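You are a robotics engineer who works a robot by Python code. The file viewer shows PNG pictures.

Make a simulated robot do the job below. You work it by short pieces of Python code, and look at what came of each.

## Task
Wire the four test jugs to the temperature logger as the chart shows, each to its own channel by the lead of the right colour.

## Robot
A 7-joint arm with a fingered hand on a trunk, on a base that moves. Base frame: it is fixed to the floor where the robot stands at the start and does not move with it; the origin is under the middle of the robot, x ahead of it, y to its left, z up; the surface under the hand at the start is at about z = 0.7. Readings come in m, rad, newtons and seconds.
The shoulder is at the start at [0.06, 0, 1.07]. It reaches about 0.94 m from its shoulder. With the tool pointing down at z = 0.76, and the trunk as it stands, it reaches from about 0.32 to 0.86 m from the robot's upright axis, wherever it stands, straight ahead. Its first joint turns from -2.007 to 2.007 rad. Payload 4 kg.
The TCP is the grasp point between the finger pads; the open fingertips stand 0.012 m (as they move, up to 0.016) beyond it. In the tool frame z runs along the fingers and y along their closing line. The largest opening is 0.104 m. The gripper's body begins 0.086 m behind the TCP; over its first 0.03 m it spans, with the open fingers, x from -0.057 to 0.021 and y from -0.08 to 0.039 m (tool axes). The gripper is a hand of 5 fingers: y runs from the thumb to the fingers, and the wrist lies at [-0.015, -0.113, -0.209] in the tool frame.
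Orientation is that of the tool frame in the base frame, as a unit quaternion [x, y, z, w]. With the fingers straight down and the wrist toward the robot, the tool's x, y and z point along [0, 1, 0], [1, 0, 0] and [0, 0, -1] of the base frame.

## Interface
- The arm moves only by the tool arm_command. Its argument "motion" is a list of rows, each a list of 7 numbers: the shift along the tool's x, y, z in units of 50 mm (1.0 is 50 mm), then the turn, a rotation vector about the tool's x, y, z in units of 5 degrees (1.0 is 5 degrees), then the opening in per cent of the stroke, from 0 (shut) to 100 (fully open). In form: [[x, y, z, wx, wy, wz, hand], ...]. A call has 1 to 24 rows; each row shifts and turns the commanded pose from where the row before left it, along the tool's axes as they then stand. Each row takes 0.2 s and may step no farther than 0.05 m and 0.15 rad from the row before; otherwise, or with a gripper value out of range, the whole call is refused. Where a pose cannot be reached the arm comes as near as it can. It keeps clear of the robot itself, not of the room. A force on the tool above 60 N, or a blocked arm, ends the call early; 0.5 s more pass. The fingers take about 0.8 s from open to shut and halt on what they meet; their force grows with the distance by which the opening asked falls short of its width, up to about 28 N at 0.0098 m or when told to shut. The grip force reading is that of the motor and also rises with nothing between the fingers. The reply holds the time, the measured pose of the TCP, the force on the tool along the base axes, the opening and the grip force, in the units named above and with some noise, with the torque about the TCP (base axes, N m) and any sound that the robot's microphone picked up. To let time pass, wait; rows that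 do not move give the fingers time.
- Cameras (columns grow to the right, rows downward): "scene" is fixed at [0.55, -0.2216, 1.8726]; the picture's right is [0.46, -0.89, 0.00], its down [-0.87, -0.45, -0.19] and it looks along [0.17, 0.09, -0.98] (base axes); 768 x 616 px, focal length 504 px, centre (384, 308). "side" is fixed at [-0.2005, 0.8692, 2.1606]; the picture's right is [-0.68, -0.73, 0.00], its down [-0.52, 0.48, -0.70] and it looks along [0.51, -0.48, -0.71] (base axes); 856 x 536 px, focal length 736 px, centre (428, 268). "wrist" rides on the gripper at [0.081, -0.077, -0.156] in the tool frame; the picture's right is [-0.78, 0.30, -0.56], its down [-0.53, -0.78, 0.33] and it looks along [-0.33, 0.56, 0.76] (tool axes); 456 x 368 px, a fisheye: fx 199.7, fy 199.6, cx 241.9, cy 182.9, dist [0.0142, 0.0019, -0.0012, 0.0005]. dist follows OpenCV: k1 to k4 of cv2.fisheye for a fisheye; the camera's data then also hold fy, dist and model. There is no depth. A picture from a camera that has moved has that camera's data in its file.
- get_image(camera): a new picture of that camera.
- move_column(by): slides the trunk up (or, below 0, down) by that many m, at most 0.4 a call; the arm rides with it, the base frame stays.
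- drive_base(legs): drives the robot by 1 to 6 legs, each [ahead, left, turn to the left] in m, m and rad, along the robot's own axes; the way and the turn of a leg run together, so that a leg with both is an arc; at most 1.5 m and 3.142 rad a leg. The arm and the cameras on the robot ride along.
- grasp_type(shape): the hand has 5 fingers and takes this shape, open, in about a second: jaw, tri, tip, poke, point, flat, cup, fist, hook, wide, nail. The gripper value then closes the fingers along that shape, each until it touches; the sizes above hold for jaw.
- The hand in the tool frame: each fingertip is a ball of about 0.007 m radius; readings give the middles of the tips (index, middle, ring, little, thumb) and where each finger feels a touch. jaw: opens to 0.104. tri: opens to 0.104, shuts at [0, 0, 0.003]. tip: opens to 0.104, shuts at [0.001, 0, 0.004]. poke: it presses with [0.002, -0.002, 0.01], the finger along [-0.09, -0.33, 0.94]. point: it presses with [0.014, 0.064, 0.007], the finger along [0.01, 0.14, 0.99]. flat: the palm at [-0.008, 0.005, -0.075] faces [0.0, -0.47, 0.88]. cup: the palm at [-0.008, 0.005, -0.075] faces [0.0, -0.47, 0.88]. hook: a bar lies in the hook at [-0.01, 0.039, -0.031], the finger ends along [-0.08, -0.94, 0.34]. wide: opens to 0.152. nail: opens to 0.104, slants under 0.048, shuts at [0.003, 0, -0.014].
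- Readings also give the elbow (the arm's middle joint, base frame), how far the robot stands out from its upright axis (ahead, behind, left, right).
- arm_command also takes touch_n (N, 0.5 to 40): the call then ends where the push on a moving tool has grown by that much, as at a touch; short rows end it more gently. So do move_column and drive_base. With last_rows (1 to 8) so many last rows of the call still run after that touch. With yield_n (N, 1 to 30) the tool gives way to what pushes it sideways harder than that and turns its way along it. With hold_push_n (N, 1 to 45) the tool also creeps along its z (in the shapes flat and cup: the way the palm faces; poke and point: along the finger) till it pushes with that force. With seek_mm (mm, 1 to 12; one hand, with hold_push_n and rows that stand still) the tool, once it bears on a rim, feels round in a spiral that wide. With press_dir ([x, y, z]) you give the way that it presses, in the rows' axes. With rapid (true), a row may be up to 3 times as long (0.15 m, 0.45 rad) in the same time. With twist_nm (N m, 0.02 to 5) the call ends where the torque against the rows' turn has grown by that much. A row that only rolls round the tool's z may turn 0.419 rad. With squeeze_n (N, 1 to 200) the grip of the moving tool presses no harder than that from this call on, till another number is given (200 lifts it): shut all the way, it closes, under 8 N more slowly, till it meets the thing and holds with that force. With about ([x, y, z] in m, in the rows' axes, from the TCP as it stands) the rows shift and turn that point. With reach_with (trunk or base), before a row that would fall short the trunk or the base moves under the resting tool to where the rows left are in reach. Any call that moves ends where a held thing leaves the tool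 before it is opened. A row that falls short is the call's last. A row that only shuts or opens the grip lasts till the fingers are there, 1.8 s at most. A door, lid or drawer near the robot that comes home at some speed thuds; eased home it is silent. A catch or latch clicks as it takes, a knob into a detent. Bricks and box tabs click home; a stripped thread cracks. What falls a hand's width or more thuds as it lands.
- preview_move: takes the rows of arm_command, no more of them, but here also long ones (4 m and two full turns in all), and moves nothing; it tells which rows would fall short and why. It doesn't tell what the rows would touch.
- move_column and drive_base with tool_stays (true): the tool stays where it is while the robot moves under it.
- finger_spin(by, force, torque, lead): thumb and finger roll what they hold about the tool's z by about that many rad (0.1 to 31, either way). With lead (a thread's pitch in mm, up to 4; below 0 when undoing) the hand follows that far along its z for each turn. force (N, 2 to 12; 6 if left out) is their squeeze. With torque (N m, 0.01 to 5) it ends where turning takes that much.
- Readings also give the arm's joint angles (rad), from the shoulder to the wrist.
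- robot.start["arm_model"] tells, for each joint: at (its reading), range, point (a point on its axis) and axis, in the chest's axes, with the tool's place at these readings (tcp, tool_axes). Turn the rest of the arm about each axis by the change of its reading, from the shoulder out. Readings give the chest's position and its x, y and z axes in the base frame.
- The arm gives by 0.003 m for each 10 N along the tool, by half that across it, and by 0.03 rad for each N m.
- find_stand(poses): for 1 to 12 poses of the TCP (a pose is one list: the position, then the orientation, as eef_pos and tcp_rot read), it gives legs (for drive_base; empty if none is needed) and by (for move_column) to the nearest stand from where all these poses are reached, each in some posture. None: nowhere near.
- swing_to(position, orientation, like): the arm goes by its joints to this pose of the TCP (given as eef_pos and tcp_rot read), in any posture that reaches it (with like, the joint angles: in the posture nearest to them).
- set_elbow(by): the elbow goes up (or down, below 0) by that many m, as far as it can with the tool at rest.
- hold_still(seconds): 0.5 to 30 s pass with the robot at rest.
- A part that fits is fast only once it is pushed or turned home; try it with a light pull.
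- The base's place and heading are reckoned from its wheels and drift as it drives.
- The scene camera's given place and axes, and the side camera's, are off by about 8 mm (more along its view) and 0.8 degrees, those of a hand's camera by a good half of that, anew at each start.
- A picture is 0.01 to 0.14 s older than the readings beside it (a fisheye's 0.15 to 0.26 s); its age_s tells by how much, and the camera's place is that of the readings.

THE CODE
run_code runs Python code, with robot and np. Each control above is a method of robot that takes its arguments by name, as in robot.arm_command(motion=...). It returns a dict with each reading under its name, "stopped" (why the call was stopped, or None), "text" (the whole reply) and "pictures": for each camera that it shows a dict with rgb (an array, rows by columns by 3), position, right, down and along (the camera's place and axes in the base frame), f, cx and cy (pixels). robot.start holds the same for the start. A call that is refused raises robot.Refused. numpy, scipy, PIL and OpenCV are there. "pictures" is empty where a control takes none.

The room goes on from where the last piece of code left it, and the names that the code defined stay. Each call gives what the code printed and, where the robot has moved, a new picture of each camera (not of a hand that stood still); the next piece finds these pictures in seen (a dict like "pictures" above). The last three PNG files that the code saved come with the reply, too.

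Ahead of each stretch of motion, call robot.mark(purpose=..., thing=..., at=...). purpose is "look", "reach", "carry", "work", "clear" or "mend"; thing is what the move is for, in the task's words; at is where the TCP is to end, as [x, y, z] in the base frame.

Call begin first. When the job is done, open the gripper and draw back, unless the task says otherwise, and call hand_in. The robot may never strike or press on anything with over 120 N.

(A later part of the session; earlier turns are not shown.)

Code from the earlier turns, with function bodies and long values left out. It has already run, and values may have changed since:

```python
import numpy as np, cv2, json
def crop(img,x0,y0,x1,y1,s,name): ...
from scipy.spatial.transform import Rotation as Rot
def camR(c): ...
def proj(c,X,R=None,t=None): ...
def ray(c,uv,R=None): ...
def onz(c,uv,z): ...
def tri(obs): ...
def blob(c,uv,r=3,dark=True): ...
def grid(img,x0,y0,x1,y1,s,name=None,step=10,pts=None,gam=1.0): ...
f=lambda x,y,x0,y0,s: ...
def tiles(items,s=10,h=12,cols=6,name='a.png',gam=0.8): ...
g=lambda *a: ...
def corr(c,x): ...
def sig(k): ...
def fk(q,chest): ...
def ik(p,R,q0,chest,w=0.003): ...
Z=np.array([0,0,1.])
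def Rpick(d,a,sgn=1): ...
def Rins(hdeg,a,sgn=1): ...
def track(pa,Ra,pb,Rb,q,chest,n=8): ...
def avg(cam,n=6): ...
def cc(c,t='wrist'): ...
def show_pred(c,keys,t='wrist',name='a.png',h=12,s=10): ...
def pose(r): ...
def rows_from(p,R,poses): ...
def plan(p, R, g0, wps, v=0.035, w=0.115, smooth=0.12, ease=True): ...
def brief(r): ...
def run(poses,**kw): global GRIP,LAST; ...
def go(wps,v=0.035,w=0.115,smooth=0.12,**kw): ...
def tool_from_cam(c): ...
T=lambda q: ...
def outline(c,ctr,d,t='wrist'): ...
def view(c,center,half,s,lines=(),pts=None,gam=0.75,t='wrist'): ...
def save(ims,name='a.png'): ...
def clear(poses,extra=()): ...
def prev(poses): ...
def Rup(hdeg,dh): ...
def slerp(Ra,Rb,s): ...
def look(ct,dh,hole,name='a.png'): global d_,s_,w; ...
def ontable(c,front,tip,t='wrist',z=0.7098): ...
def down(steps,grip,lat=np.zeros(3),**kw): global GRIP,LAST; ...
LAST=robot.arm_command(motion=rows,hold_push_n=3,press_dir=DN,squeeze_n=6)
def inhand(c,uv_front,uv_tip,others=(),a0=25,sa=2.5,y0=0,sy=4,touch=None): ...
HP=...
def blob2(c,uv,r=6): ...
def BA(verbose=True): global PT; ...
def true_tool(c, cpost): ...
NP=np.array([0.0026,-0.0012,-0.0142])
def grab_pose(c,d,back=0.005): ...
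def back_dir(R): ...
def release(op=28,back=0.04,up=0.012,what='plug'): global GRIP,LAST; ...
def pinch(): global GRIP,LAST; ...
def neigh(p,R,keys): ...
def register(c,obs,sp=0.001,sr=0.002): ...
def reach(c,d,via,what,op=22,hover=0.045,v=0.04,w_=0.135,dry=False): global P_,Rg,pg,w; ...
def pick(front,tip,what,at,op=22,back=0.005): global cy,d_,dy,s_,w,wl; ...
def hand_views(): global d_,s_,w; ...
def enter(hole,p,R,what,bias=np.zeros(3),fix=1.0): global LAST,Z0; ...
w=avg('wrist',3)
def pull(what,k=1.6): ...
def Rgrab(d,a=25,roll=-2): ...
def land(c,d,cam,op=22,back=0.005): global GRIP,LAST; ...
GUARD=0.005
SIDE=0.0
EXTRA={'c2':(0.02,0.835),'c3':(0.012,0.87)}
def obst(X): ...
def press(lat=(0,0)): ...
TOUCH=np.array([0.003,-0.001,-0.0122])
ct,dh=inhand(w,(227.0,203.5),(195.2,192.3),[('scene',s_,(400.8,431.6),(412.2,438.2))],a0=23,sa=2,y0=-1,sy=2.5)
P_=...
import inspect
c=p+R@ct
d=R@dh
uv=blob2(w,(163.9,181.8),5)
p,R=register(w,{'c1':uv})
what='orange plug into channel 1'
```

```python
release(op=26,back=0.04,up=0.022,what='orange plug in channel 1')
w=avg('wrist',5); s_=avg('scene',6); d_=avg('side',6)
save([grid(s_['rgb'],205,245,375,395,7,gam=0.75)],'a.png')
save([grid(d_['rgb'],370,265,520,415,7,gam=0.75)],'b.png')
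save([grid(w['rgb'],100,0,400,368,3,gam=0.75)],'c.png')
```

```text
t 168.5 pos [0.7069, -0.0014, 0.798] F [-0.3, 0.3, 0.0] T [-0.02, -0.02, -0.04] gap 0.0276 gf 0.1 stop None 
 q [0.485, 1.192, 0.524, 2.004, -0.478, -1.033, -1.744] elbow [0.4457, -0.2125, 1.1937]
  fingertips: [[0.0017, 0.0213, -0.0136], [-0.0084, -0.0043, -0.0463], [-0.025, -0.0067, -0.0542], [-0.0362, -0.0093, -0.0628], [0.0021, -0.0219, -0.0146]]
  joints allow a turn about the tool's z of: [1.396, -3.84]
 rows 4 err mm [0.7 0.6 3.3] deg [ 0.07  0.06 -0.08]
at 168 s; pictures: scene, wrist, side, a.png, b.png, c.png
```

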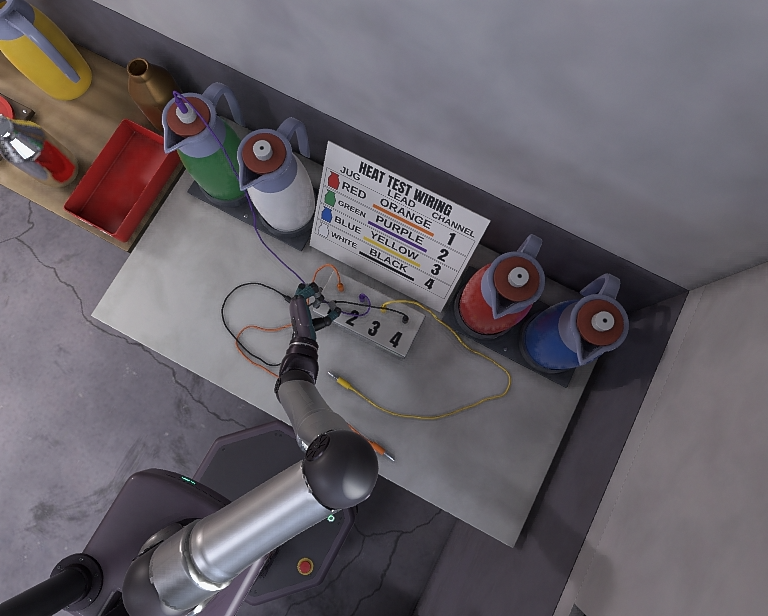

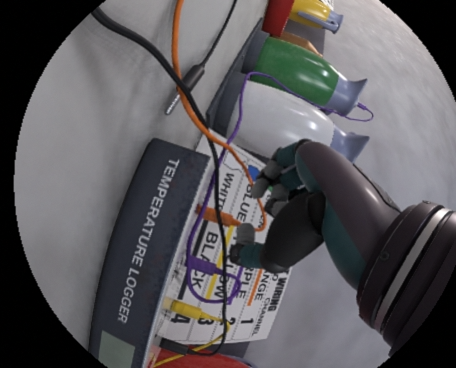

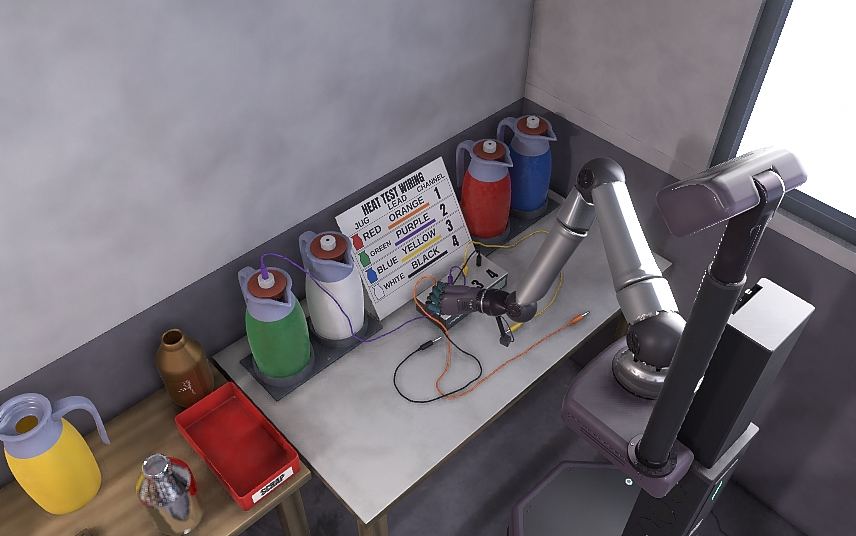

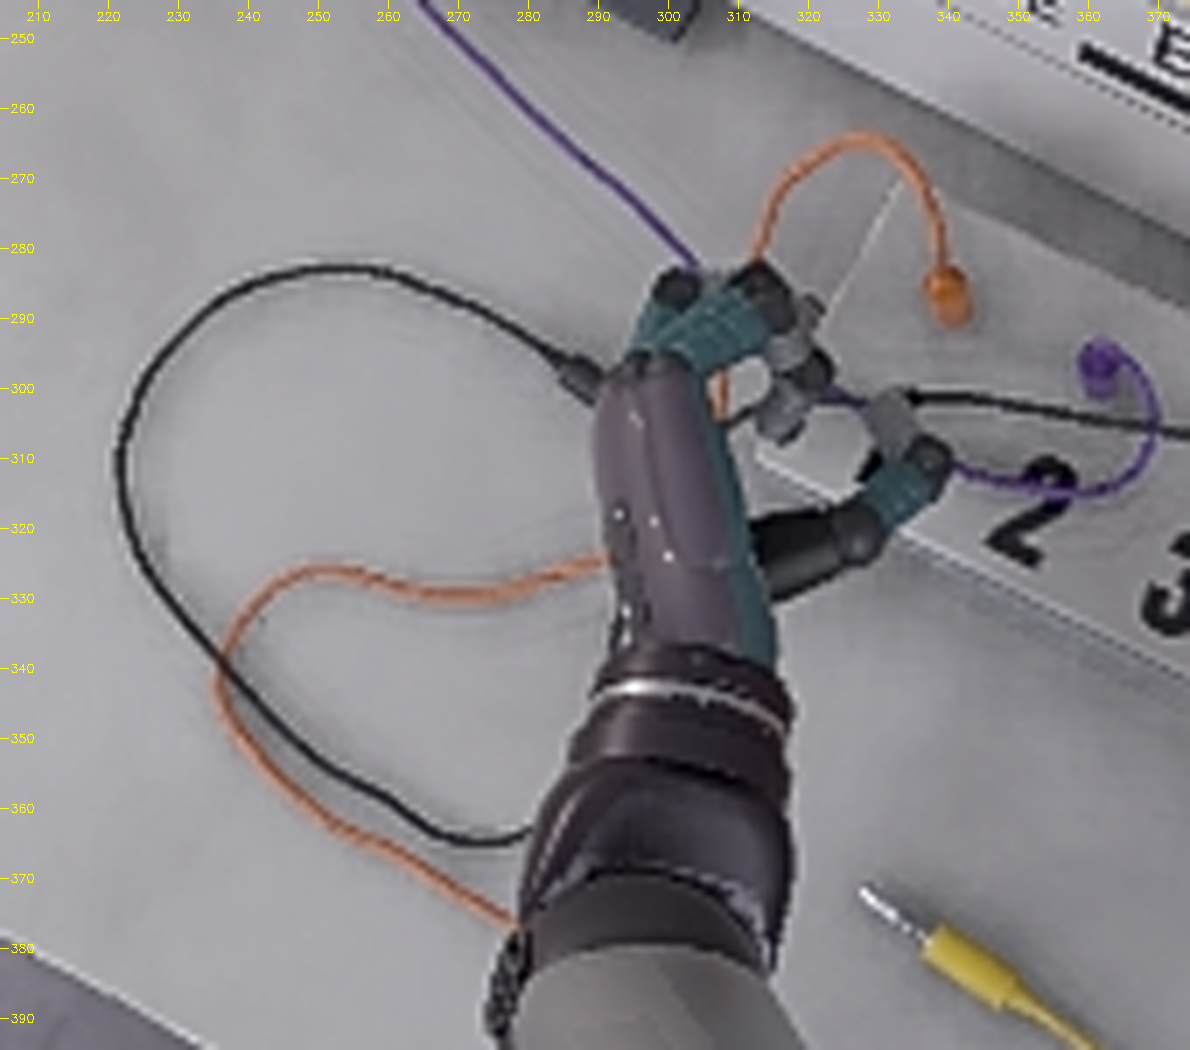

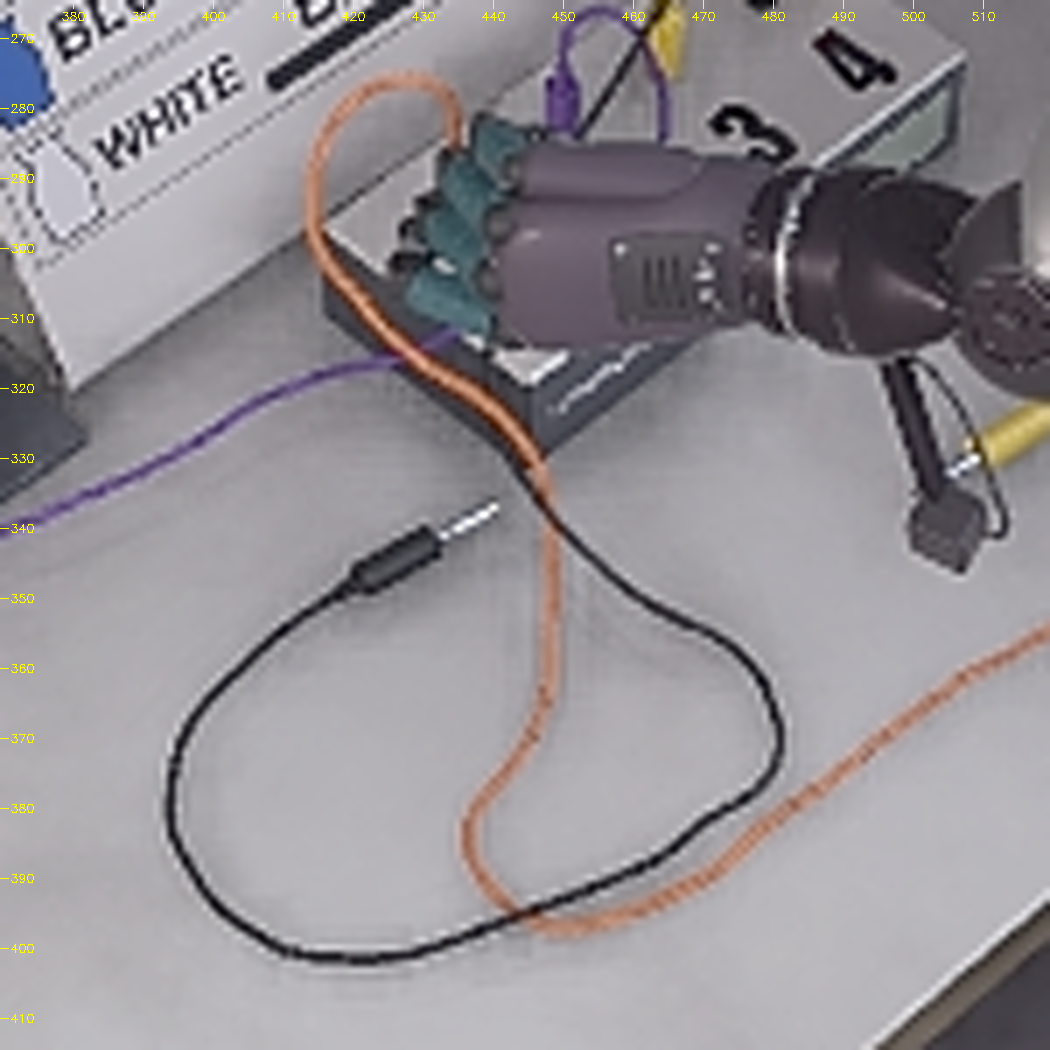

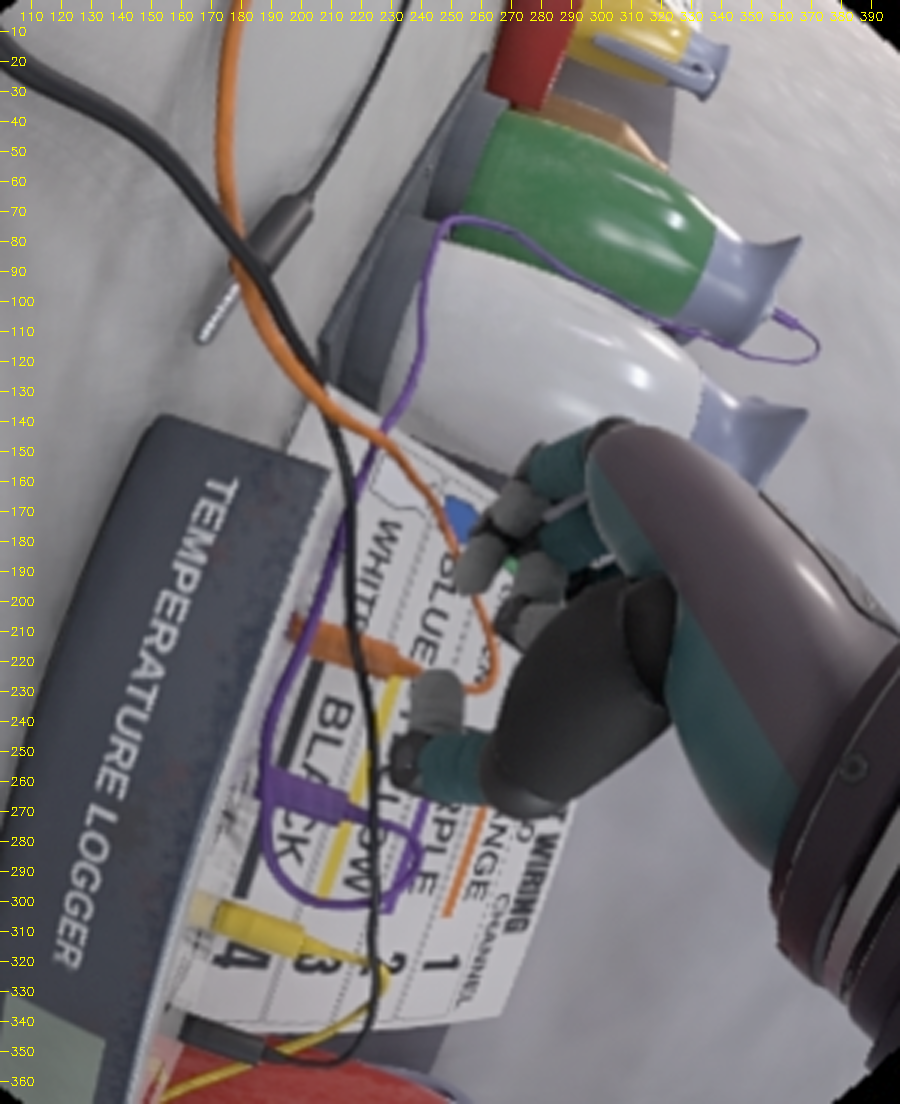

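```python
EXTRA['c1']=EXTRA['c2']
print(EXTRA); print(NP)
save([grid(d_['rgb'],410,320,460,370,16,gam=0.75),grid(w['rgb'],150,50,230,130,10,gam=0.75)],'a.png')
```

```text
{'c2': (0.02, 0.835), 'c3': (0.012, 0.87), 'c4': (0.012, 0.85), 'c1': (0.02, 0.835)}
[ 0.0026 -0.0012 -0.0142]
at 168 s; pictures: a.png
```

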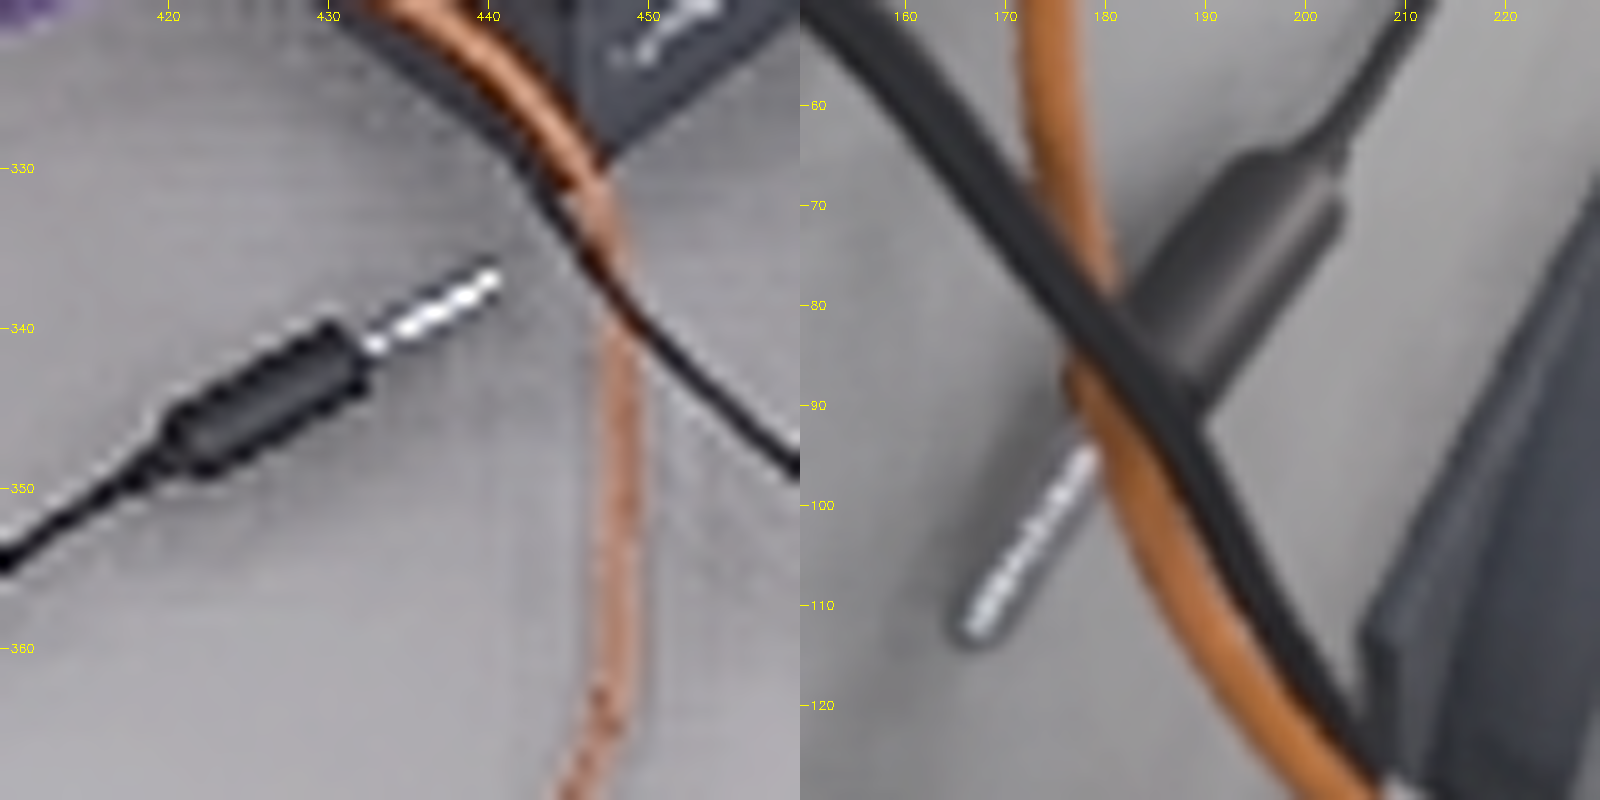

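```python
ck,dk=ontable(d_,(431.3,342.0),(440.8,336.6),t='side',z=0.7085)
ck2,dk2=ontable(w,(182.5,89),(166.3,113.8),z=0.7085)
def rayof(k,uv):
    a=onz(k,uv,0.70); o=np.array(k['position'],float); 
    b=onz(k,uv,0.75); d=a-b; d/=np.linalg.norm(d)
    if d@np.array(k['along'])<0: d=-d
    return o,d
def dens(pl,n=12):
    pl=np.array(pl,float); return np.vstack([a+(b-a)*u for a,b in zip(pl[:-1],pl[1:]) for u in np.linspace(0,1,n,endpoint=False)]+[pl[-1]])
def match(kA,plA,kB,plB,zr=(0.698,1.1)):
    RB=[rayof(kB,q) for q in dens(plB)]; out=[]
    for q in plA:
        o,d=rayof(kA,q); best=None
        for o2,d2 in RB:
            t=np.linalg.lstsq(np.stack([d,-d2],1),o2-o,rcond=None)[0]; X1=o+d*t[0]; X2=o2+d2*t[1]; e=np.linalg.norm(X1-X2)
            if t[0]>0.02 and zr[0]<X1[2]<zr[1] and (best is None or e<best[0]): best=(e,(X1+X2)/2)
        if best: print(q,np.round(best[1],3),round(best[0]*1000,1)); out.append(best[1])
    return np.array(out)
kw_=cc(w,'wrist'); kd=cc(d_,'side'); ks=cc(s_,'scene')
oS=[(435,283),(433,277.5),(427,275.5),(420,278),(415.5,285),(414,296),(418,305),(426,314),(435,320),(443,326),(447.5,334),(448.3,345),(448,360),(445,370),(438,378),(436,385)]
oW=[(262,205),(250,180),(240,160),(227,146),(210,135),(195,118),(183,100),(176,75),(174,40),(178,2)]
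print('orange'); OC=match(kw_,oW,kd,oS)
bS=[(438,318),(438,325),(441,329),(448,338),(460,349),(473,356),(480,365),(480,375),(470,383)]
bW=[(100,15),(120,30),(145,44),(165,62),(185,88),(200,113),(210,135)]
print('black'); BC=match(kw_,bW,kd,bS)
pS=[(436,312),(425,316),(412,319),(398,327),(385,334),(372,341),(362,341),(352,335),(349,322),(340,305),(320,285),(300,265),(280,255)]
pW=[(207,195),(217,165),(227,142),(237,125),(241,100),(244,80),(252,73),(270,77),(290,92)]
print('purple'); PC=match(kw_,pW,kd,pS)
pg,Rg=grab_pose(ck,dk); print(pg,np.round(Rg,2))
for nm,q,rad in HP: print(nm,np.round(pg+Rg@np.array(q),3))
```

```text
ctr [0.6579 0.089  0.7085] dir [-0.111 -0.994 -0.   ] pin 0.0298
ctr [0.6545 0.0893 0.7085] dir [-0.067 -0.998  0.   ] pin 0.0291
orange
(262, 205) [0.758 0.024 0.82 ] 0.0
(250, 180) [0.749 0.047 0.795] 0.3
(240, 160) [0.72  0.055 0.776] 0.0
(227, 146) [0.683 0.049 0.76 ] 0.1
(210, 135) [0.653 0.039 0.748] 0.1
(195, 118) [0.636 0.04  0.737] 0.7
(183, 100) [0.626 0.045 0.726] 0.7
(176, 75) [0.614 0.054 0.718] 0.6
(174, 40) [0.598 0.07  0.71 ] 1.4
(178, 2) [0.581 0.091 0.703] 0.4
black
(100, 15) [0.553 0.026 0.707] 0.3
(120, 30) [0.563 0.03  0.711] 0.9
(145, 44) [0.575 0.037 0.716] 0.9
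(165, 62) [0.592 0.042 0.721] 0.3
(185, 88) [0.614 0.045 0.729] 0.2
(200, 113) [0.639 0.046 0.738] 0.5
(210, 135) [0.663 0.044 0.746] 0.5
purple
(207, 195) [0.699 0.012 0.752] 19.3
(217, 165) [0.692 0.031 0.758] 0.6
(227, 142) [0.703 0.063 0.757] 0.2
(237, 125) [0.871 0.188 0.746] 0.4
(241, 100) [0.723 0.135 0.751] 0.2
(244, 80) [0.768 0.215 0.736] 0.3
(252, 73) [0.732 0.2   0.748] 0.1
(270, 77) [0.762 0.237 0.775] 0.2
(290, 92) [0.686 0.143 0.803] 0.7
[0.65641613 0.09049332 0.694     ] [[-0.09 -0.99 -0.08]
 [-0.9   0.11 -0.42]
 [ 0.42  0.03 -0.91]]
idx [0.646 0.094 0.707]
thb [0.671 0.092 0.708]
pip [0.614 0.105 0.735]
thIP [0.695 0.089 0.718]
mid [0.658 0.116 0.724]
ring [0.665 0.133 0.722]
lit [0.667 0.149 0.721]
mcp [0.636 0.115 0.771]
mcp4 [0.652 0.17  0.752]
thb2 [0.705 0.107 0.748]
palm [0.697 0.152 0.794]
cam [0.744 0.073 0.876]
wr [0.786 0.179 0.873]
at 168 s; pictures: none, as the robot has not moved
```

```python
save([grid(s_['rgb'],225,110,315,210,8,gam=0.8),grid(d_['rgb'],290,215,370,295,10,gam=0.8)],'a.png')
save([grid(w['rgb'],310,60,400,180,8,gam=0.8)],'b.png')
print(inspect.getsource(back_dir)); print(TOUCH,GUARD,SIDE); print(robot.start['arm_model']); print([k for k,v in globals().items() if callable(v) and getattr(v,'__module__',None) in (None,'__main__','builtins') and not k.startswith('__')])
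```

```text
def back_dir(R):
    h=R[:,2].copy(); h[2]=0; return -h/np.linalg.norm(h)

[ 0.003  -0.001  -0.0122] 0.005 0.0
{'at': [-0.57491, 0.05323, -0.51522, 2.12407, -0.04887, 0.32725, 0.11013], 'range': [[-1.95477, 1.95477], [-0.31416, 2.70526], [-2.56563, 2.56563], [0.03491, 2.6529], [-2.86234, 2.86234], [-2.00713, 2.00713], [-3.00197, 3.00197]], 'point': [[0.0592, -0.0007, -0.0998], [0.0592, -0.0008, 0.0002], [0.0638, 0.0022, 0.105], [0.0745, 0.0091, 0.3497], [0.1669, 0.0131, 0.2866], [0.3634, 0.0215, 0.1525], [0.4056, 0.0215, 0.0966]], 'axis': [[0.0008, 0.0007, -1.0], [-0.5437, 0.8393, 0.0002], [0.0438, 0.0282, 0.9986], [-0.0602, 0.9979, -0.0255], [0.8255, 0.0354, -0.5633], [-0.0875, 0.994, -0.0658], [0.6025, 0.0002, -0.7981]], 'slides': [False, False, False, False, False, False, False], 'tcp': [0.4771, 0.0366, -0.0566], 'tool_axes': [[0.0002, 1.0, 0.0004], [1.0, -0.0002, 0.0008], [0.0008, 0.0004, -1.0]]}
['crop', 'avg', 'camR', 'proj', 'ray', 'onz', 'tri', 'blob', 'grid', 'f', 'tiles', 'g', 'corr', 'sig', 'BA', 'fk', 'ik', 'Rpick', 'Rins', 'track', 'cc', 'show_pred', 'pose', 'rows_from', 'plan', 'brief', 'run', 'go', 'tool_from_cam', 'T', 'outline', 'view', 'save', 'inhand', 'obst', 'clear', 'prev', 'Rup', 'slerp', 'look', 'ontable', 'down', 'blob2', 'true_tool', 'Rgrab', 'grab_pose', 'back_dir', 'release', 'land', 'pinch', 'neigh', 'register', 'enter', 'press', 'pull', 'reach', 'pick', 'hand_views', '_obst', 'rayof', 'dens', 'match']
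at 168 s; pictures: a.png, b.png
```

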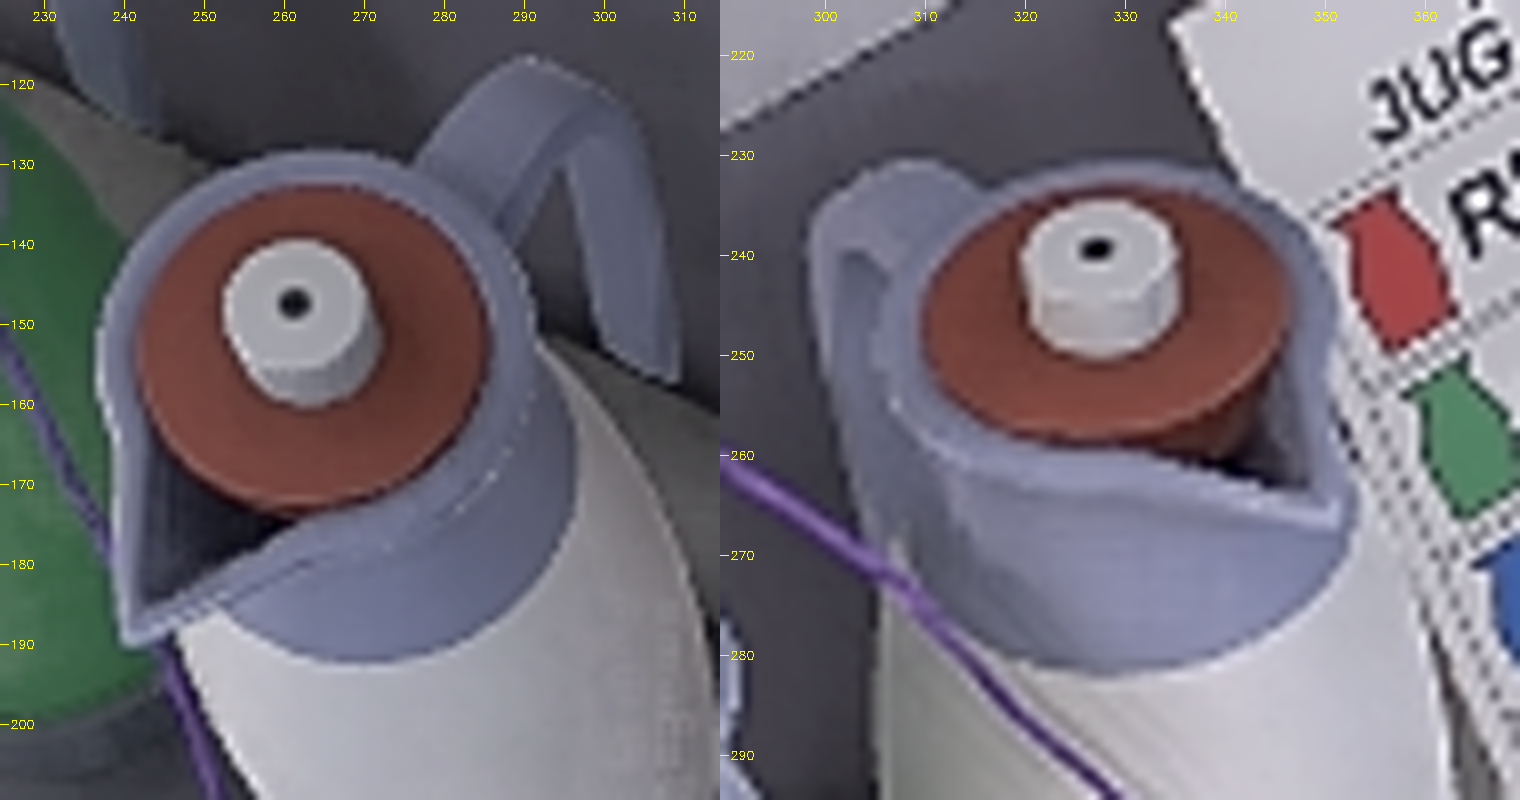

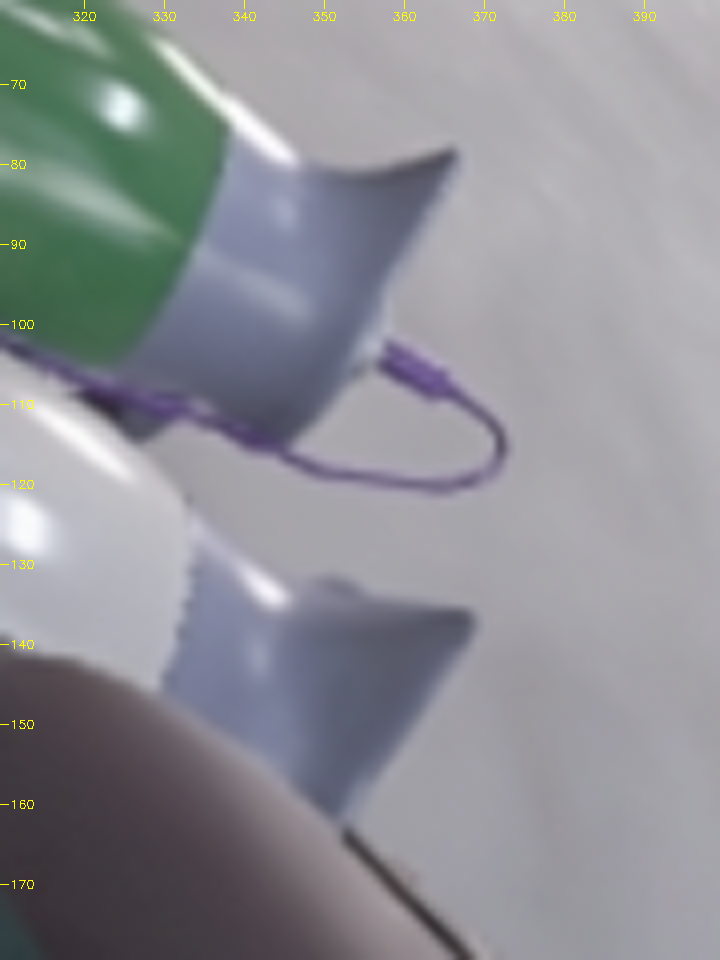

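```python
def tri2(obs):
    A=np.zeros((3,3)); b=np.zeros(3); Rs=[]
    for k,uv in obs:
        o,d=rayof(k,uv); M=np.eye(3)-np.outer(d,d); A+=M; b+=M@o; Rs.append((o,M))
    X=np.linalg.solve(A,b); print(np.round(X,4),[round(np.linalg.norm(M@(X-o))*1000,1) for o,M in Rs]); return X
print('spout'); tri2([(ks,(240.3,189.3)),(kd,(351.3,266.8))]); tri2([(ks,(240.3,189.3)),(kd,(351.3,266.8)),(kw_,(369,137))])
print('lid ctr'); tri2([(ks,(263.5,153)),(kd,(328,245.7))])
print('hole'); tri2([(ks,blob2(s_,(261.2,147.4),4)),(kd,blob2(d_,(327.1,239.3),3))])
print(LAST['text'])
```

```text
spout
[0.7728 0.2115 0.9846] [np.float64(0.7), np.float64(0.7)]
[0.7715 0.2121 0.9861] [np.float64(1.7), np.float64(0.5), np.float64(1.5)]
lid ctr
[0.8582 0.2107 0.9883] [np.float64(0.4), np.float64(0.4)]
hole
[0.8589 0.2107 1.0076] [np.float64(0.0), np.float64(0.0)]
clock: 168.5
eef_pos: [0.7069, -0.0014, 0.798]
tcp_rot: [0.139, 0.817, -0.07, 0.556]
contact_force: [-0.3, 0.3, 0.0]
torque: [-0.02, -0.02, -0.04]
finger_gap: 0.0276
grip_force: 0.1
shape: nail
fingertips: [[0.0017, 0.0213, -0.0136], [-0.0084, -0.0043, -0.0463], [-0.025, -0.0067, -0.0542], [-0.0362, -0.0093, -0.0628], [0.0021, -0.0219, -0.0146]]
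joint angles: [0.485, 1.192, 0.524, 2.004, -0.478, -1.033, -1.744]
elbow: [0.4457, -0.2125, 1.1937]
joints allow a turn about the tool's z of: [1.396, -3.84]
trunk travel left (down, up): [-0.646, 0.344]
robot x, y, heading: [0.1016, -0.0596, -0.002]
stands out: [0.615, 0.276, 0.276, 0.276]
chest position: [0.1001, -0.06, 1.0663]
chest axes: [[1.0, -0.001, -0.0016], [0.001, 1.0, -0.0003], [0.0016, 0.0003, 1.0]]
at 168 s; pictures: none, as the robot has not moved
```

```python
SGN=1; AT=25
def Rgrab(d,a=None,roll=-2):
    R=Rpick(d,AT if a is None else a,SGN); dd=np.array([d[0],d[1],0.]); dd/=np.linalg.norm(dd)
    return Rot.from_rotvec(dd*np.radians(roll*SGN)).as_matrix()@R
def grab_pose(c,d,back=0.005):
    R=Rgrab(d); p=np.array(c)-np.array(d)*back-R@NP; p[2]=0.694 if SGN>0 else 0.696; return p,R
def Rup(hdeg,dh):
    sg=1 if dh[0]>0 else -1
    R=Rins(hdeg,np.degrees(np.arctan2(dh[2],abs(dh[0]))),sg); d=R@dh; ax=np.cross(d,-Z)
    return Rot.from_rotvec(ax).as_matrix()@R
def simq(P_,q=None,show=4):
    q=np.array(LAST['joint angles'] if q is None else q,float); ch=np.array(LAST['chest position'])
    for i,(p,R,g_) in enumerate(P_):
        q,e=ik(p,R,q,ch)
        if i%show==0 or i==len(P_)-1 or e>0.003:
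            pts=fk(q,ch)[2]; print(i,np.round(q,2),'e',round(e,4),'elbow',np.round(pts[3],2),'wr',np.round(pts[5],2))
    return q
print(LAST.keys())
SGN=-1; AT=28
ck=np.array([0.656,0.089,0.7085]); dk=np.array([-0.09,-0.996,0])
pg,Rg=grab_pose(ck,dk); print(pg,np.round(Rg,2))
for nm,q,rad in HP: print(nm,np.round(pg+Rg@np.array(q),3))
p,R=pose(LAST); print('turn',np.degrees(Rot.from_matrix(Rg@R.T).as_rotvec()))
via=[((0.68,0.015,0.835),0.2),((0.655,0.09,0.83),0.85)]
reach(ck,dk,via,'black plug',op=20,dry=True)
qa=simq(P_+[(pg,Rg,0)])
dh_=Rg.T@dk; ct_=Rg.T@(ck-pg); print(ct_,dh_)
for h in (10,30,50):
    Ri=Rup(h,dh_); tipT=ct_+dh_*.046; ph=PT['jw']+[0,0,0.03]-Ri@tipT
    P2=plan(pg+[0,0.02,0.045],Rg,0,[((0.66,0.13,0.86),slerp(Rg,Ri,0.25),0),((0.72,0.18,1.07),slerp(Rg,Ri,0.8),0),(ph+[-0.03,0,0.015],Ri,0),(ph,Ri,0)],v=0.032,w=0.12)
    print('h',h,'turn',np.round(np.degrees(Rot.from_matrix(Ri@Rg.T).as_rotvec()))); clear(P2+[(ph-[0,0,0.06],Ri,0)]); simq(P2+[(ph-[0,0,0.06],Ri,0)],qa,show=6)
```

```text
dict_keys(['stopped', 'text', 'clock', 'eef_pos', 'tcp_rot', 'contact_force', 'torque', 'finger_gap', 'grip_force', 'shape', 'fingertips', 'joint angles', 'elbow', "joints allow a turn about the tool's z of", 'trunk travel left (down, up)', 'robot x, y, heading', 'stands out', 'chest position', 'chest axes', 'pictures'])
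[0.65723122 0.08491073 0.696     ] [[ 0.1   1.   -0.01]
 [ 0.88 -0.09 -0.47]
 [-0.47  0.03 -0.88]]
idx [0.669 0.093 0.706]
thb [0.644 0.096 0.707]
pip [0.703 0.107 0.729]
thIP [0.62  0.107 0.712]
mid [0.659 0.094 0.734]
ring [0.652 0.082 0.747]
lit [0.651 0.072 0.76 ]
mcp [0.685 0.13  0.76 ]
mcp4 [0.669 0.082 0.794]
thb2 [0.614 0.121 0.745]
palm [0.627 0.129 0.809]
cam [0.585 0.245 0.799]
wr [0.546 0.18  0.884]
turn [ 35.71571717  24.04842415 -72.53154074]
rows 14 near: {('idx', 'plugc1'): (0.021, 0), ('thb', 'plugc1'): (0.024, 0)}
every row is in reach
0 [ 0.47  1.18  0.55  2.03 -0.39 -1.05 -1.76] e 0.0 elbow [ 0.45 -0.21  1.2 ] wr [ 0.49 -0.04  0.89]
4 [ 0.33  1.12  0.79  2.09  0.33 -1.25 -1.77] e 0.0 elbow [ 0.46 -0.16  1.22] wr [0.47 0.06 0.95]
8 [ 0.21  1.2   1.    1.9   0.85 -1.44 -1.72] e 0.0 elbow [ 0.48 -0.13  1.19] wr [0.5  0.15 0.99]
12 [ 0.15  1.4   1.02  1.66  1.   -1.49 -1.56] e 0.0 elbow [ 0.5  -0.11  1.13] wr [0.54 0.18 0.94]
14 [ 0.12  1.51  0.95  1.59  0.93 -1.45 -1.5 ] e 0.0 elbow [ 0.51 -0.1   1.09] wr [0.55 0.18 0.88]
[-0.00239282 -0.00115702 -0.01293923] [-0.8829988   0.          0.46949879]
h 10 turn [ 71. -63. -56.]
rows 21 near: {('idx', 'jw'): (0.012, 20), ('thb', 'jw'): (0.013, 20), ('mid', 'jw'): (0.013, 20), ('ring', 'jw'): (0.014, 20), ('lit', 'jw'): (0.007, 20), ('mcp4', 'jw'): (0.02, 20)}
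0 [ 0.11  1.42  1.04  1.63  1.   -1.52 -1.51] e 0.0 elbow [ 0.5  -0.1   1.12] wr [0.54 0.2  0.94]
6 [ 0.21  1.24  1.32  1.77  1.01 -1.68 -0.98] e 0.0 elbow [ 0.48 -0.13  1.18] wr [0.52 0.2  1.08]
12 [ 0.16  1.17  1.49  1.65  0.93 -1.83 -0.51] e 0.0 elbow [ 0.48 -0.11  1.2 ] wr [0.52 0.23 1.17]
18 [-0.12  1.29  1.4   1.    0.71 -1.63 -0.31] e 0.0 elbow [ 0.49 -0.02  1.16] wr [0.65 0.29 1.17]
20 [-0.12  1.39  1.36  1.    0.66 -1.59 -0.22] e 0.0 elbow [ 0.5  -0.02  1.13] wr [0.66 0.29 1.1 ]
h 30 turn [ 79. -49. -41.]
rows 20 near: {('idx', 'jw'): (0.012, 19), ('thb', 'jw'): (0.013, 19), ('mid', 'jw'): (0.013, 19), ('ring', 'jw'): (0.014, 19), ('lit', 'jw'): (0.007, 19), ('mcp4', 'jw'): (0.02, 19)}
0 [ 0.12  1.42  1.04  1.63  1.01 -1.51 -1.51] e 0.0 elbow [ 0.5  -0.1   1.12] wr [0.54 0.2  0.94]
6 [ 0.31  1.23  1.39  1.82  1.01 -1.55 -1.07] e 0.0 elbow [ 0.47 -0.16  1.18] wr [0.52 0.17 1.1 ]
12 [ 0.32  1.19  1.6   1.73  0.89 -1.58 -0.61] e 0.0 elbow [ 0.47 -0.16  1.2 ] wr [0.52 0.18 1.19]
18 [ 0.11  1.32  1.52  1.23  0.65 -1.34 -0.45] e 0.0 elbow [ 0.5  -0.1   1.15] wr [0.65 0.22 1.16]
19 [ 0.11  1.41  1.46  1.27  0.57 -1.32 -0.35] e 0.0 elbow [ 0.5  -0.1   1.12] wr [0.65 0.22 1.1 ]
h 50 turn [ 85. -33. -26.]
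rows 19 near: {('idx', 'jw'): (0.012, 18), ('thb', 'jw'): (0.013, 18), ('mid', 'jw'): (0.013, 18), ('ring', 'jw'): (0.014, 18), ('lit', 'jw'): (0.007, 18), ('mcp4', 'jw'): (0.02, 18)}
0 [ 0.12  1.42  1.05  1.64  1.01 -1.5  -1.52] e 0.0 elbow [ 0.5  -0.1   1.12] wr [0.54 0.2  0.94]
6 [ 0.41  1.24  1.45  1.84  1.04 -1.4  -1.2 ] e 0.0 elbow [ 0.46 -0.19  1.18] wr [0.53 0.14 1.11]
12 [ 0.46  1.28  1.7   1.73  0.87 -1.26 -0.82] e 0.0 elbow [ 0.46 -0.21  1.17] wr [0.55 0.12 1.19]
18 [ 0.3   1.5   1.6   1.38  0.56 -0.99 -0.63] e 0.0 elbow [ 0.49 -0.16  1.09] wr [0.66 0.15 1.1 ]
at 168 s; pictures: scene, wrist, side
```

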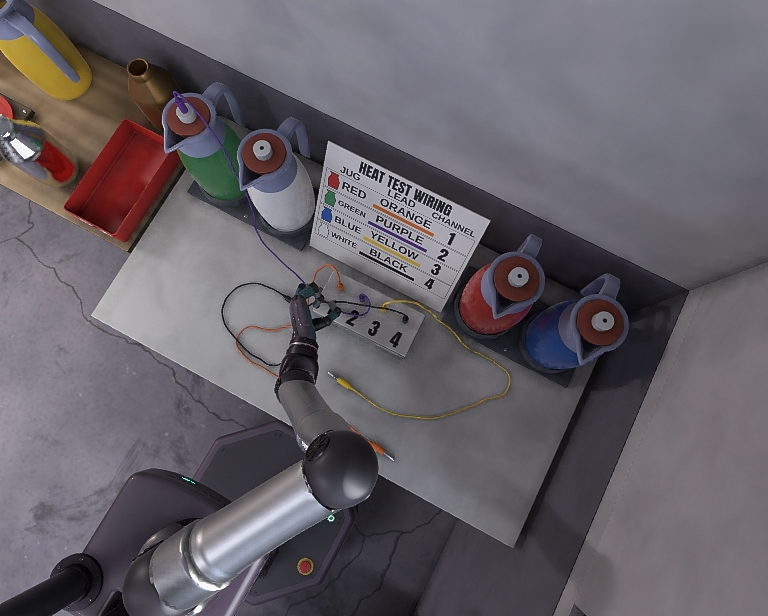

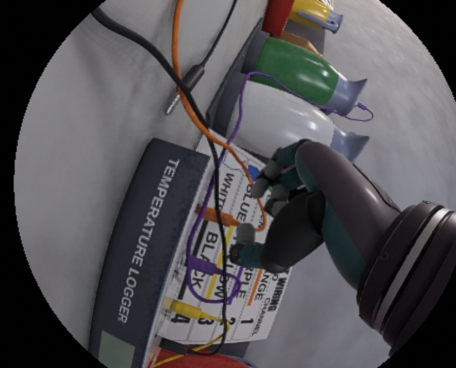

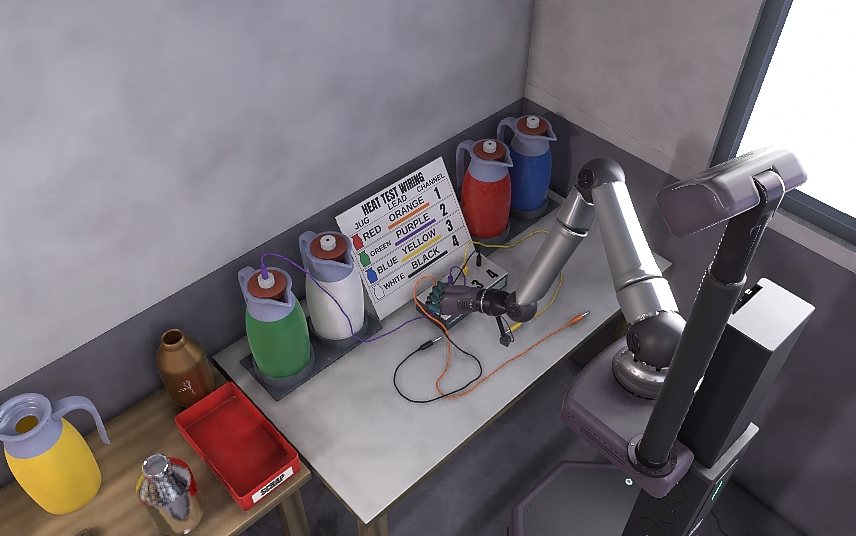

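```python
p,R=tool_from_cam(w)
c=p+R@ct_; d=R@dh_
hov=Rg.T@-Z*0.045
save([view(w,c,80,7,list(outline(w,c,d))+list(outline(w,c+R@hov,d)),pts=[c+d*0.076,c+d*0.086])],'a.png')
```

```text
at 168 s; pictures: a.png
```

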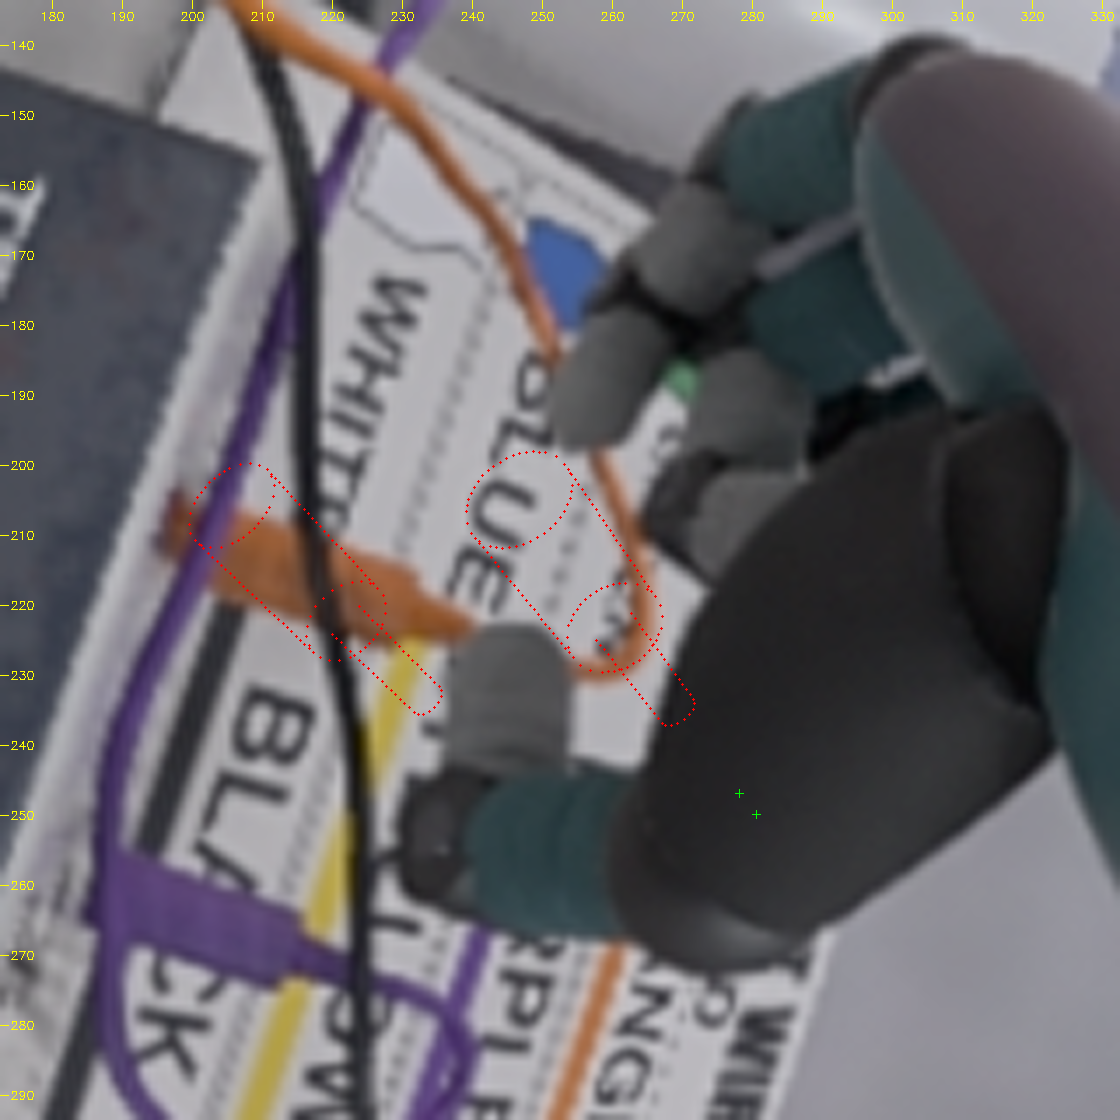

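```python
X=tri2([(ks,(337.3,310.3)),(kw_,(238.5,254))]); print('thIP tool',np.round(R.T@(X-p),4))
X2=tri2([(ks,(326.5,321.0)),(kw_,(276,256))]); print('thMCP tool',np.round(R.T@(X2-p),4))
save([view(s_,p,30,16,pts=[X,X2]+[p+R@np.array(t) for t in LAST['fingertips']],t='scene'),view(w,X,48,10,pts=[X,X2]+[p+R@np.array(t) for t in LAST['fingertips']])],'a.png')
for a in (20,24,28):
    Rg_=Rgrab(dk,a); print(a,[round(float((Rg_@q)[2]),4) for q in (R.T@(X-p),np.array([0.0021,-0.0219,-0.0146]),np.array([0.0017,0.0213,-0.0136]))])
```

```text
[ 0.6806 -0.0363  0.7993] [np.float64(0.4), np.float64(0.4)]
thIP tool [ 0.0013 -0.0406 -0.0146]
[ 0.6468 -0.0296  0.8183] [np.float64(0.7), np.float64(0.7)]
thMCP tool [-0.0037 -0.0438 -0.0535]
20 [0.0119, 0.0122, 0.0129]
24 [0.0114, 0.0117, 0.0125]
28 [0.0109, 0.0111, 0.0119]
at 168 s; pictures: a.png
```

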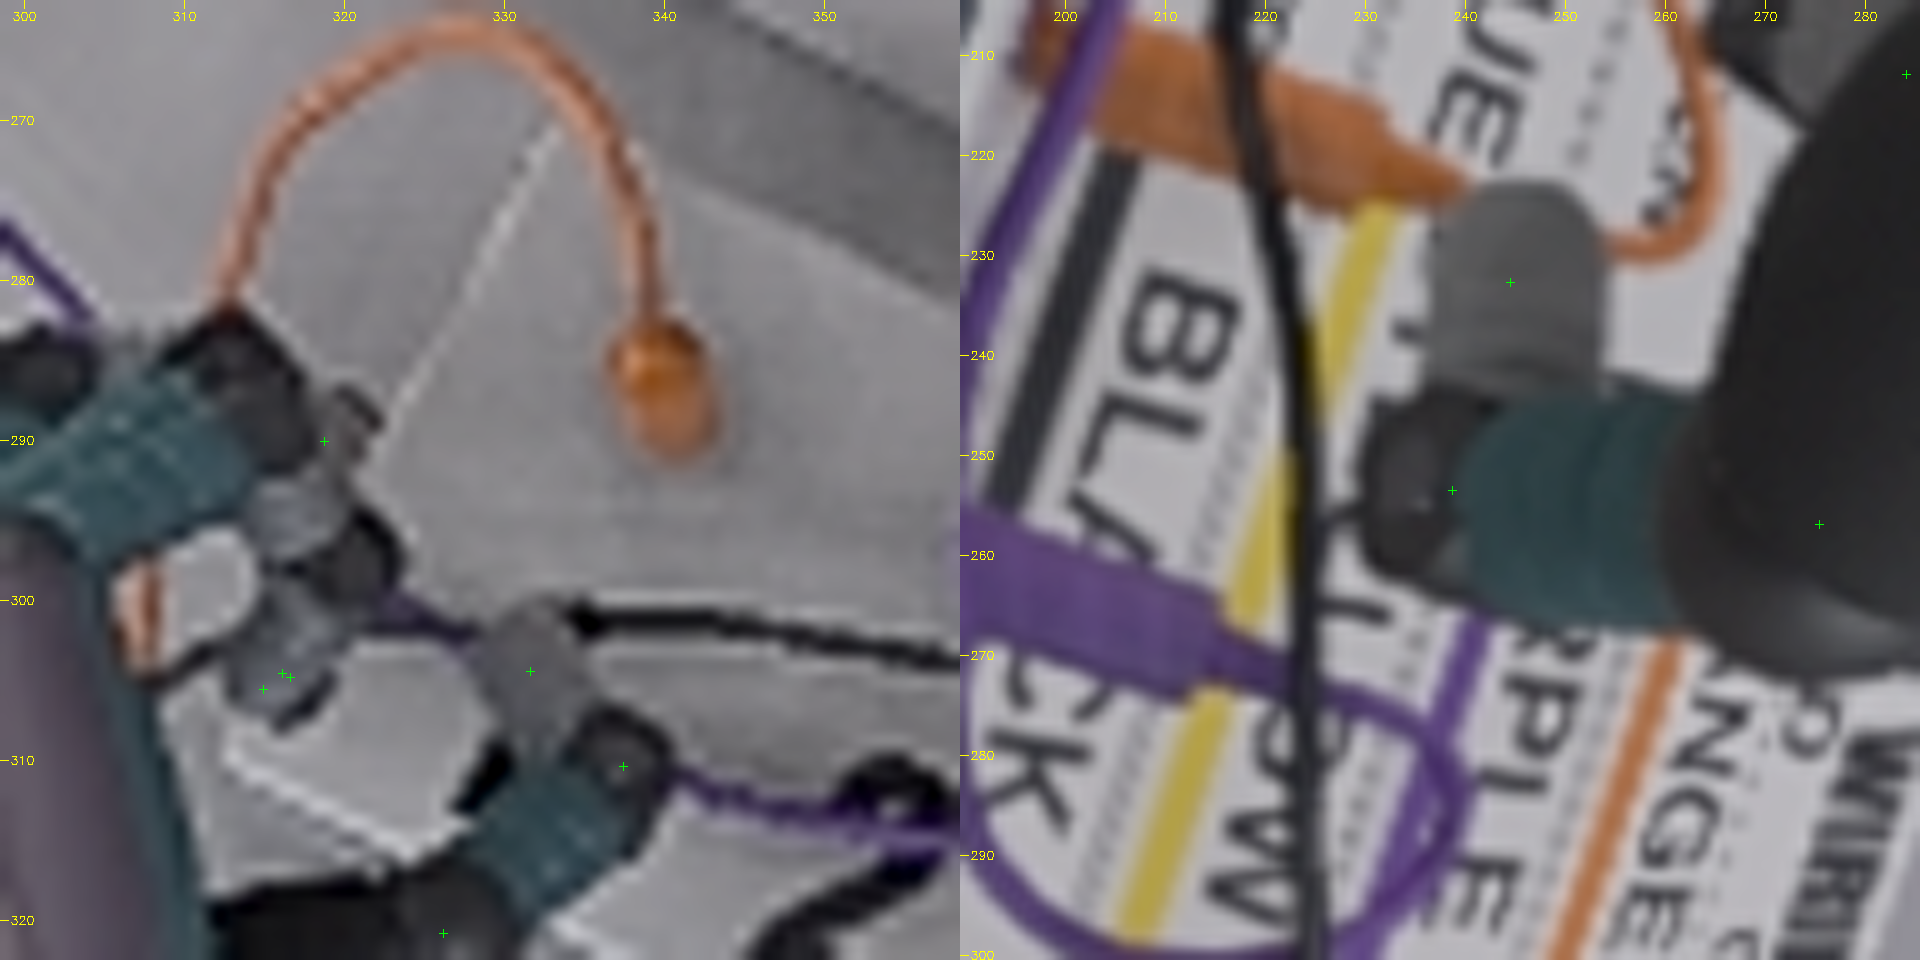

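```python
via=[((0.68,0.018,0.832),0.22),((0.657,0.078,0.824),0.85)]
reach(ck,dk,via,'free plug of the black lead',op=20)
s_=avg('scene',4); d_=avg('side',4)
save([view(d_,ck,40,9,outline(d_,ck,dk,'side'),t='side'),view(s_,ck,40,9,outline(s_,ck,dk,'scene'),t='scene')],'b.png')
```

```text
rows 14 near: {('idx', 'plugc1'): (0.02, 0), ('thb', 'plugc1'): (0.023, 0)}
every row is in reach
t 172.5 pos [0.6577, 0.0854, 0.7392] F [0.4, 0.1, 0.2] T [0.02, -0.01, 0.01] gap 0.022 gf 0.0 stop None 
 q [0.145, 1.417, 1.007, 1.655, 0.995, -1.492, -1.543] elbow [0.5008, -0.1116, 1.1189]
  fingertips: [[0.0019, 0.0184, -0.0135], [-0.0092, -0.0036, -0.0471], [-0.025, -0.0067, -0.0542], [-0.0364, -0.0087, -0.0617], [0.0016, -0.0184, -0.0151]]
  joints allow a turn about the tool's z of: [2.269, -1.047]
 rows 14 err mm [ 0.5  0.5 -1.8] deg [-0.19  0.1  -0.13]
at 173 s; pictures: scene, wrist, side, a.png, b.png
```

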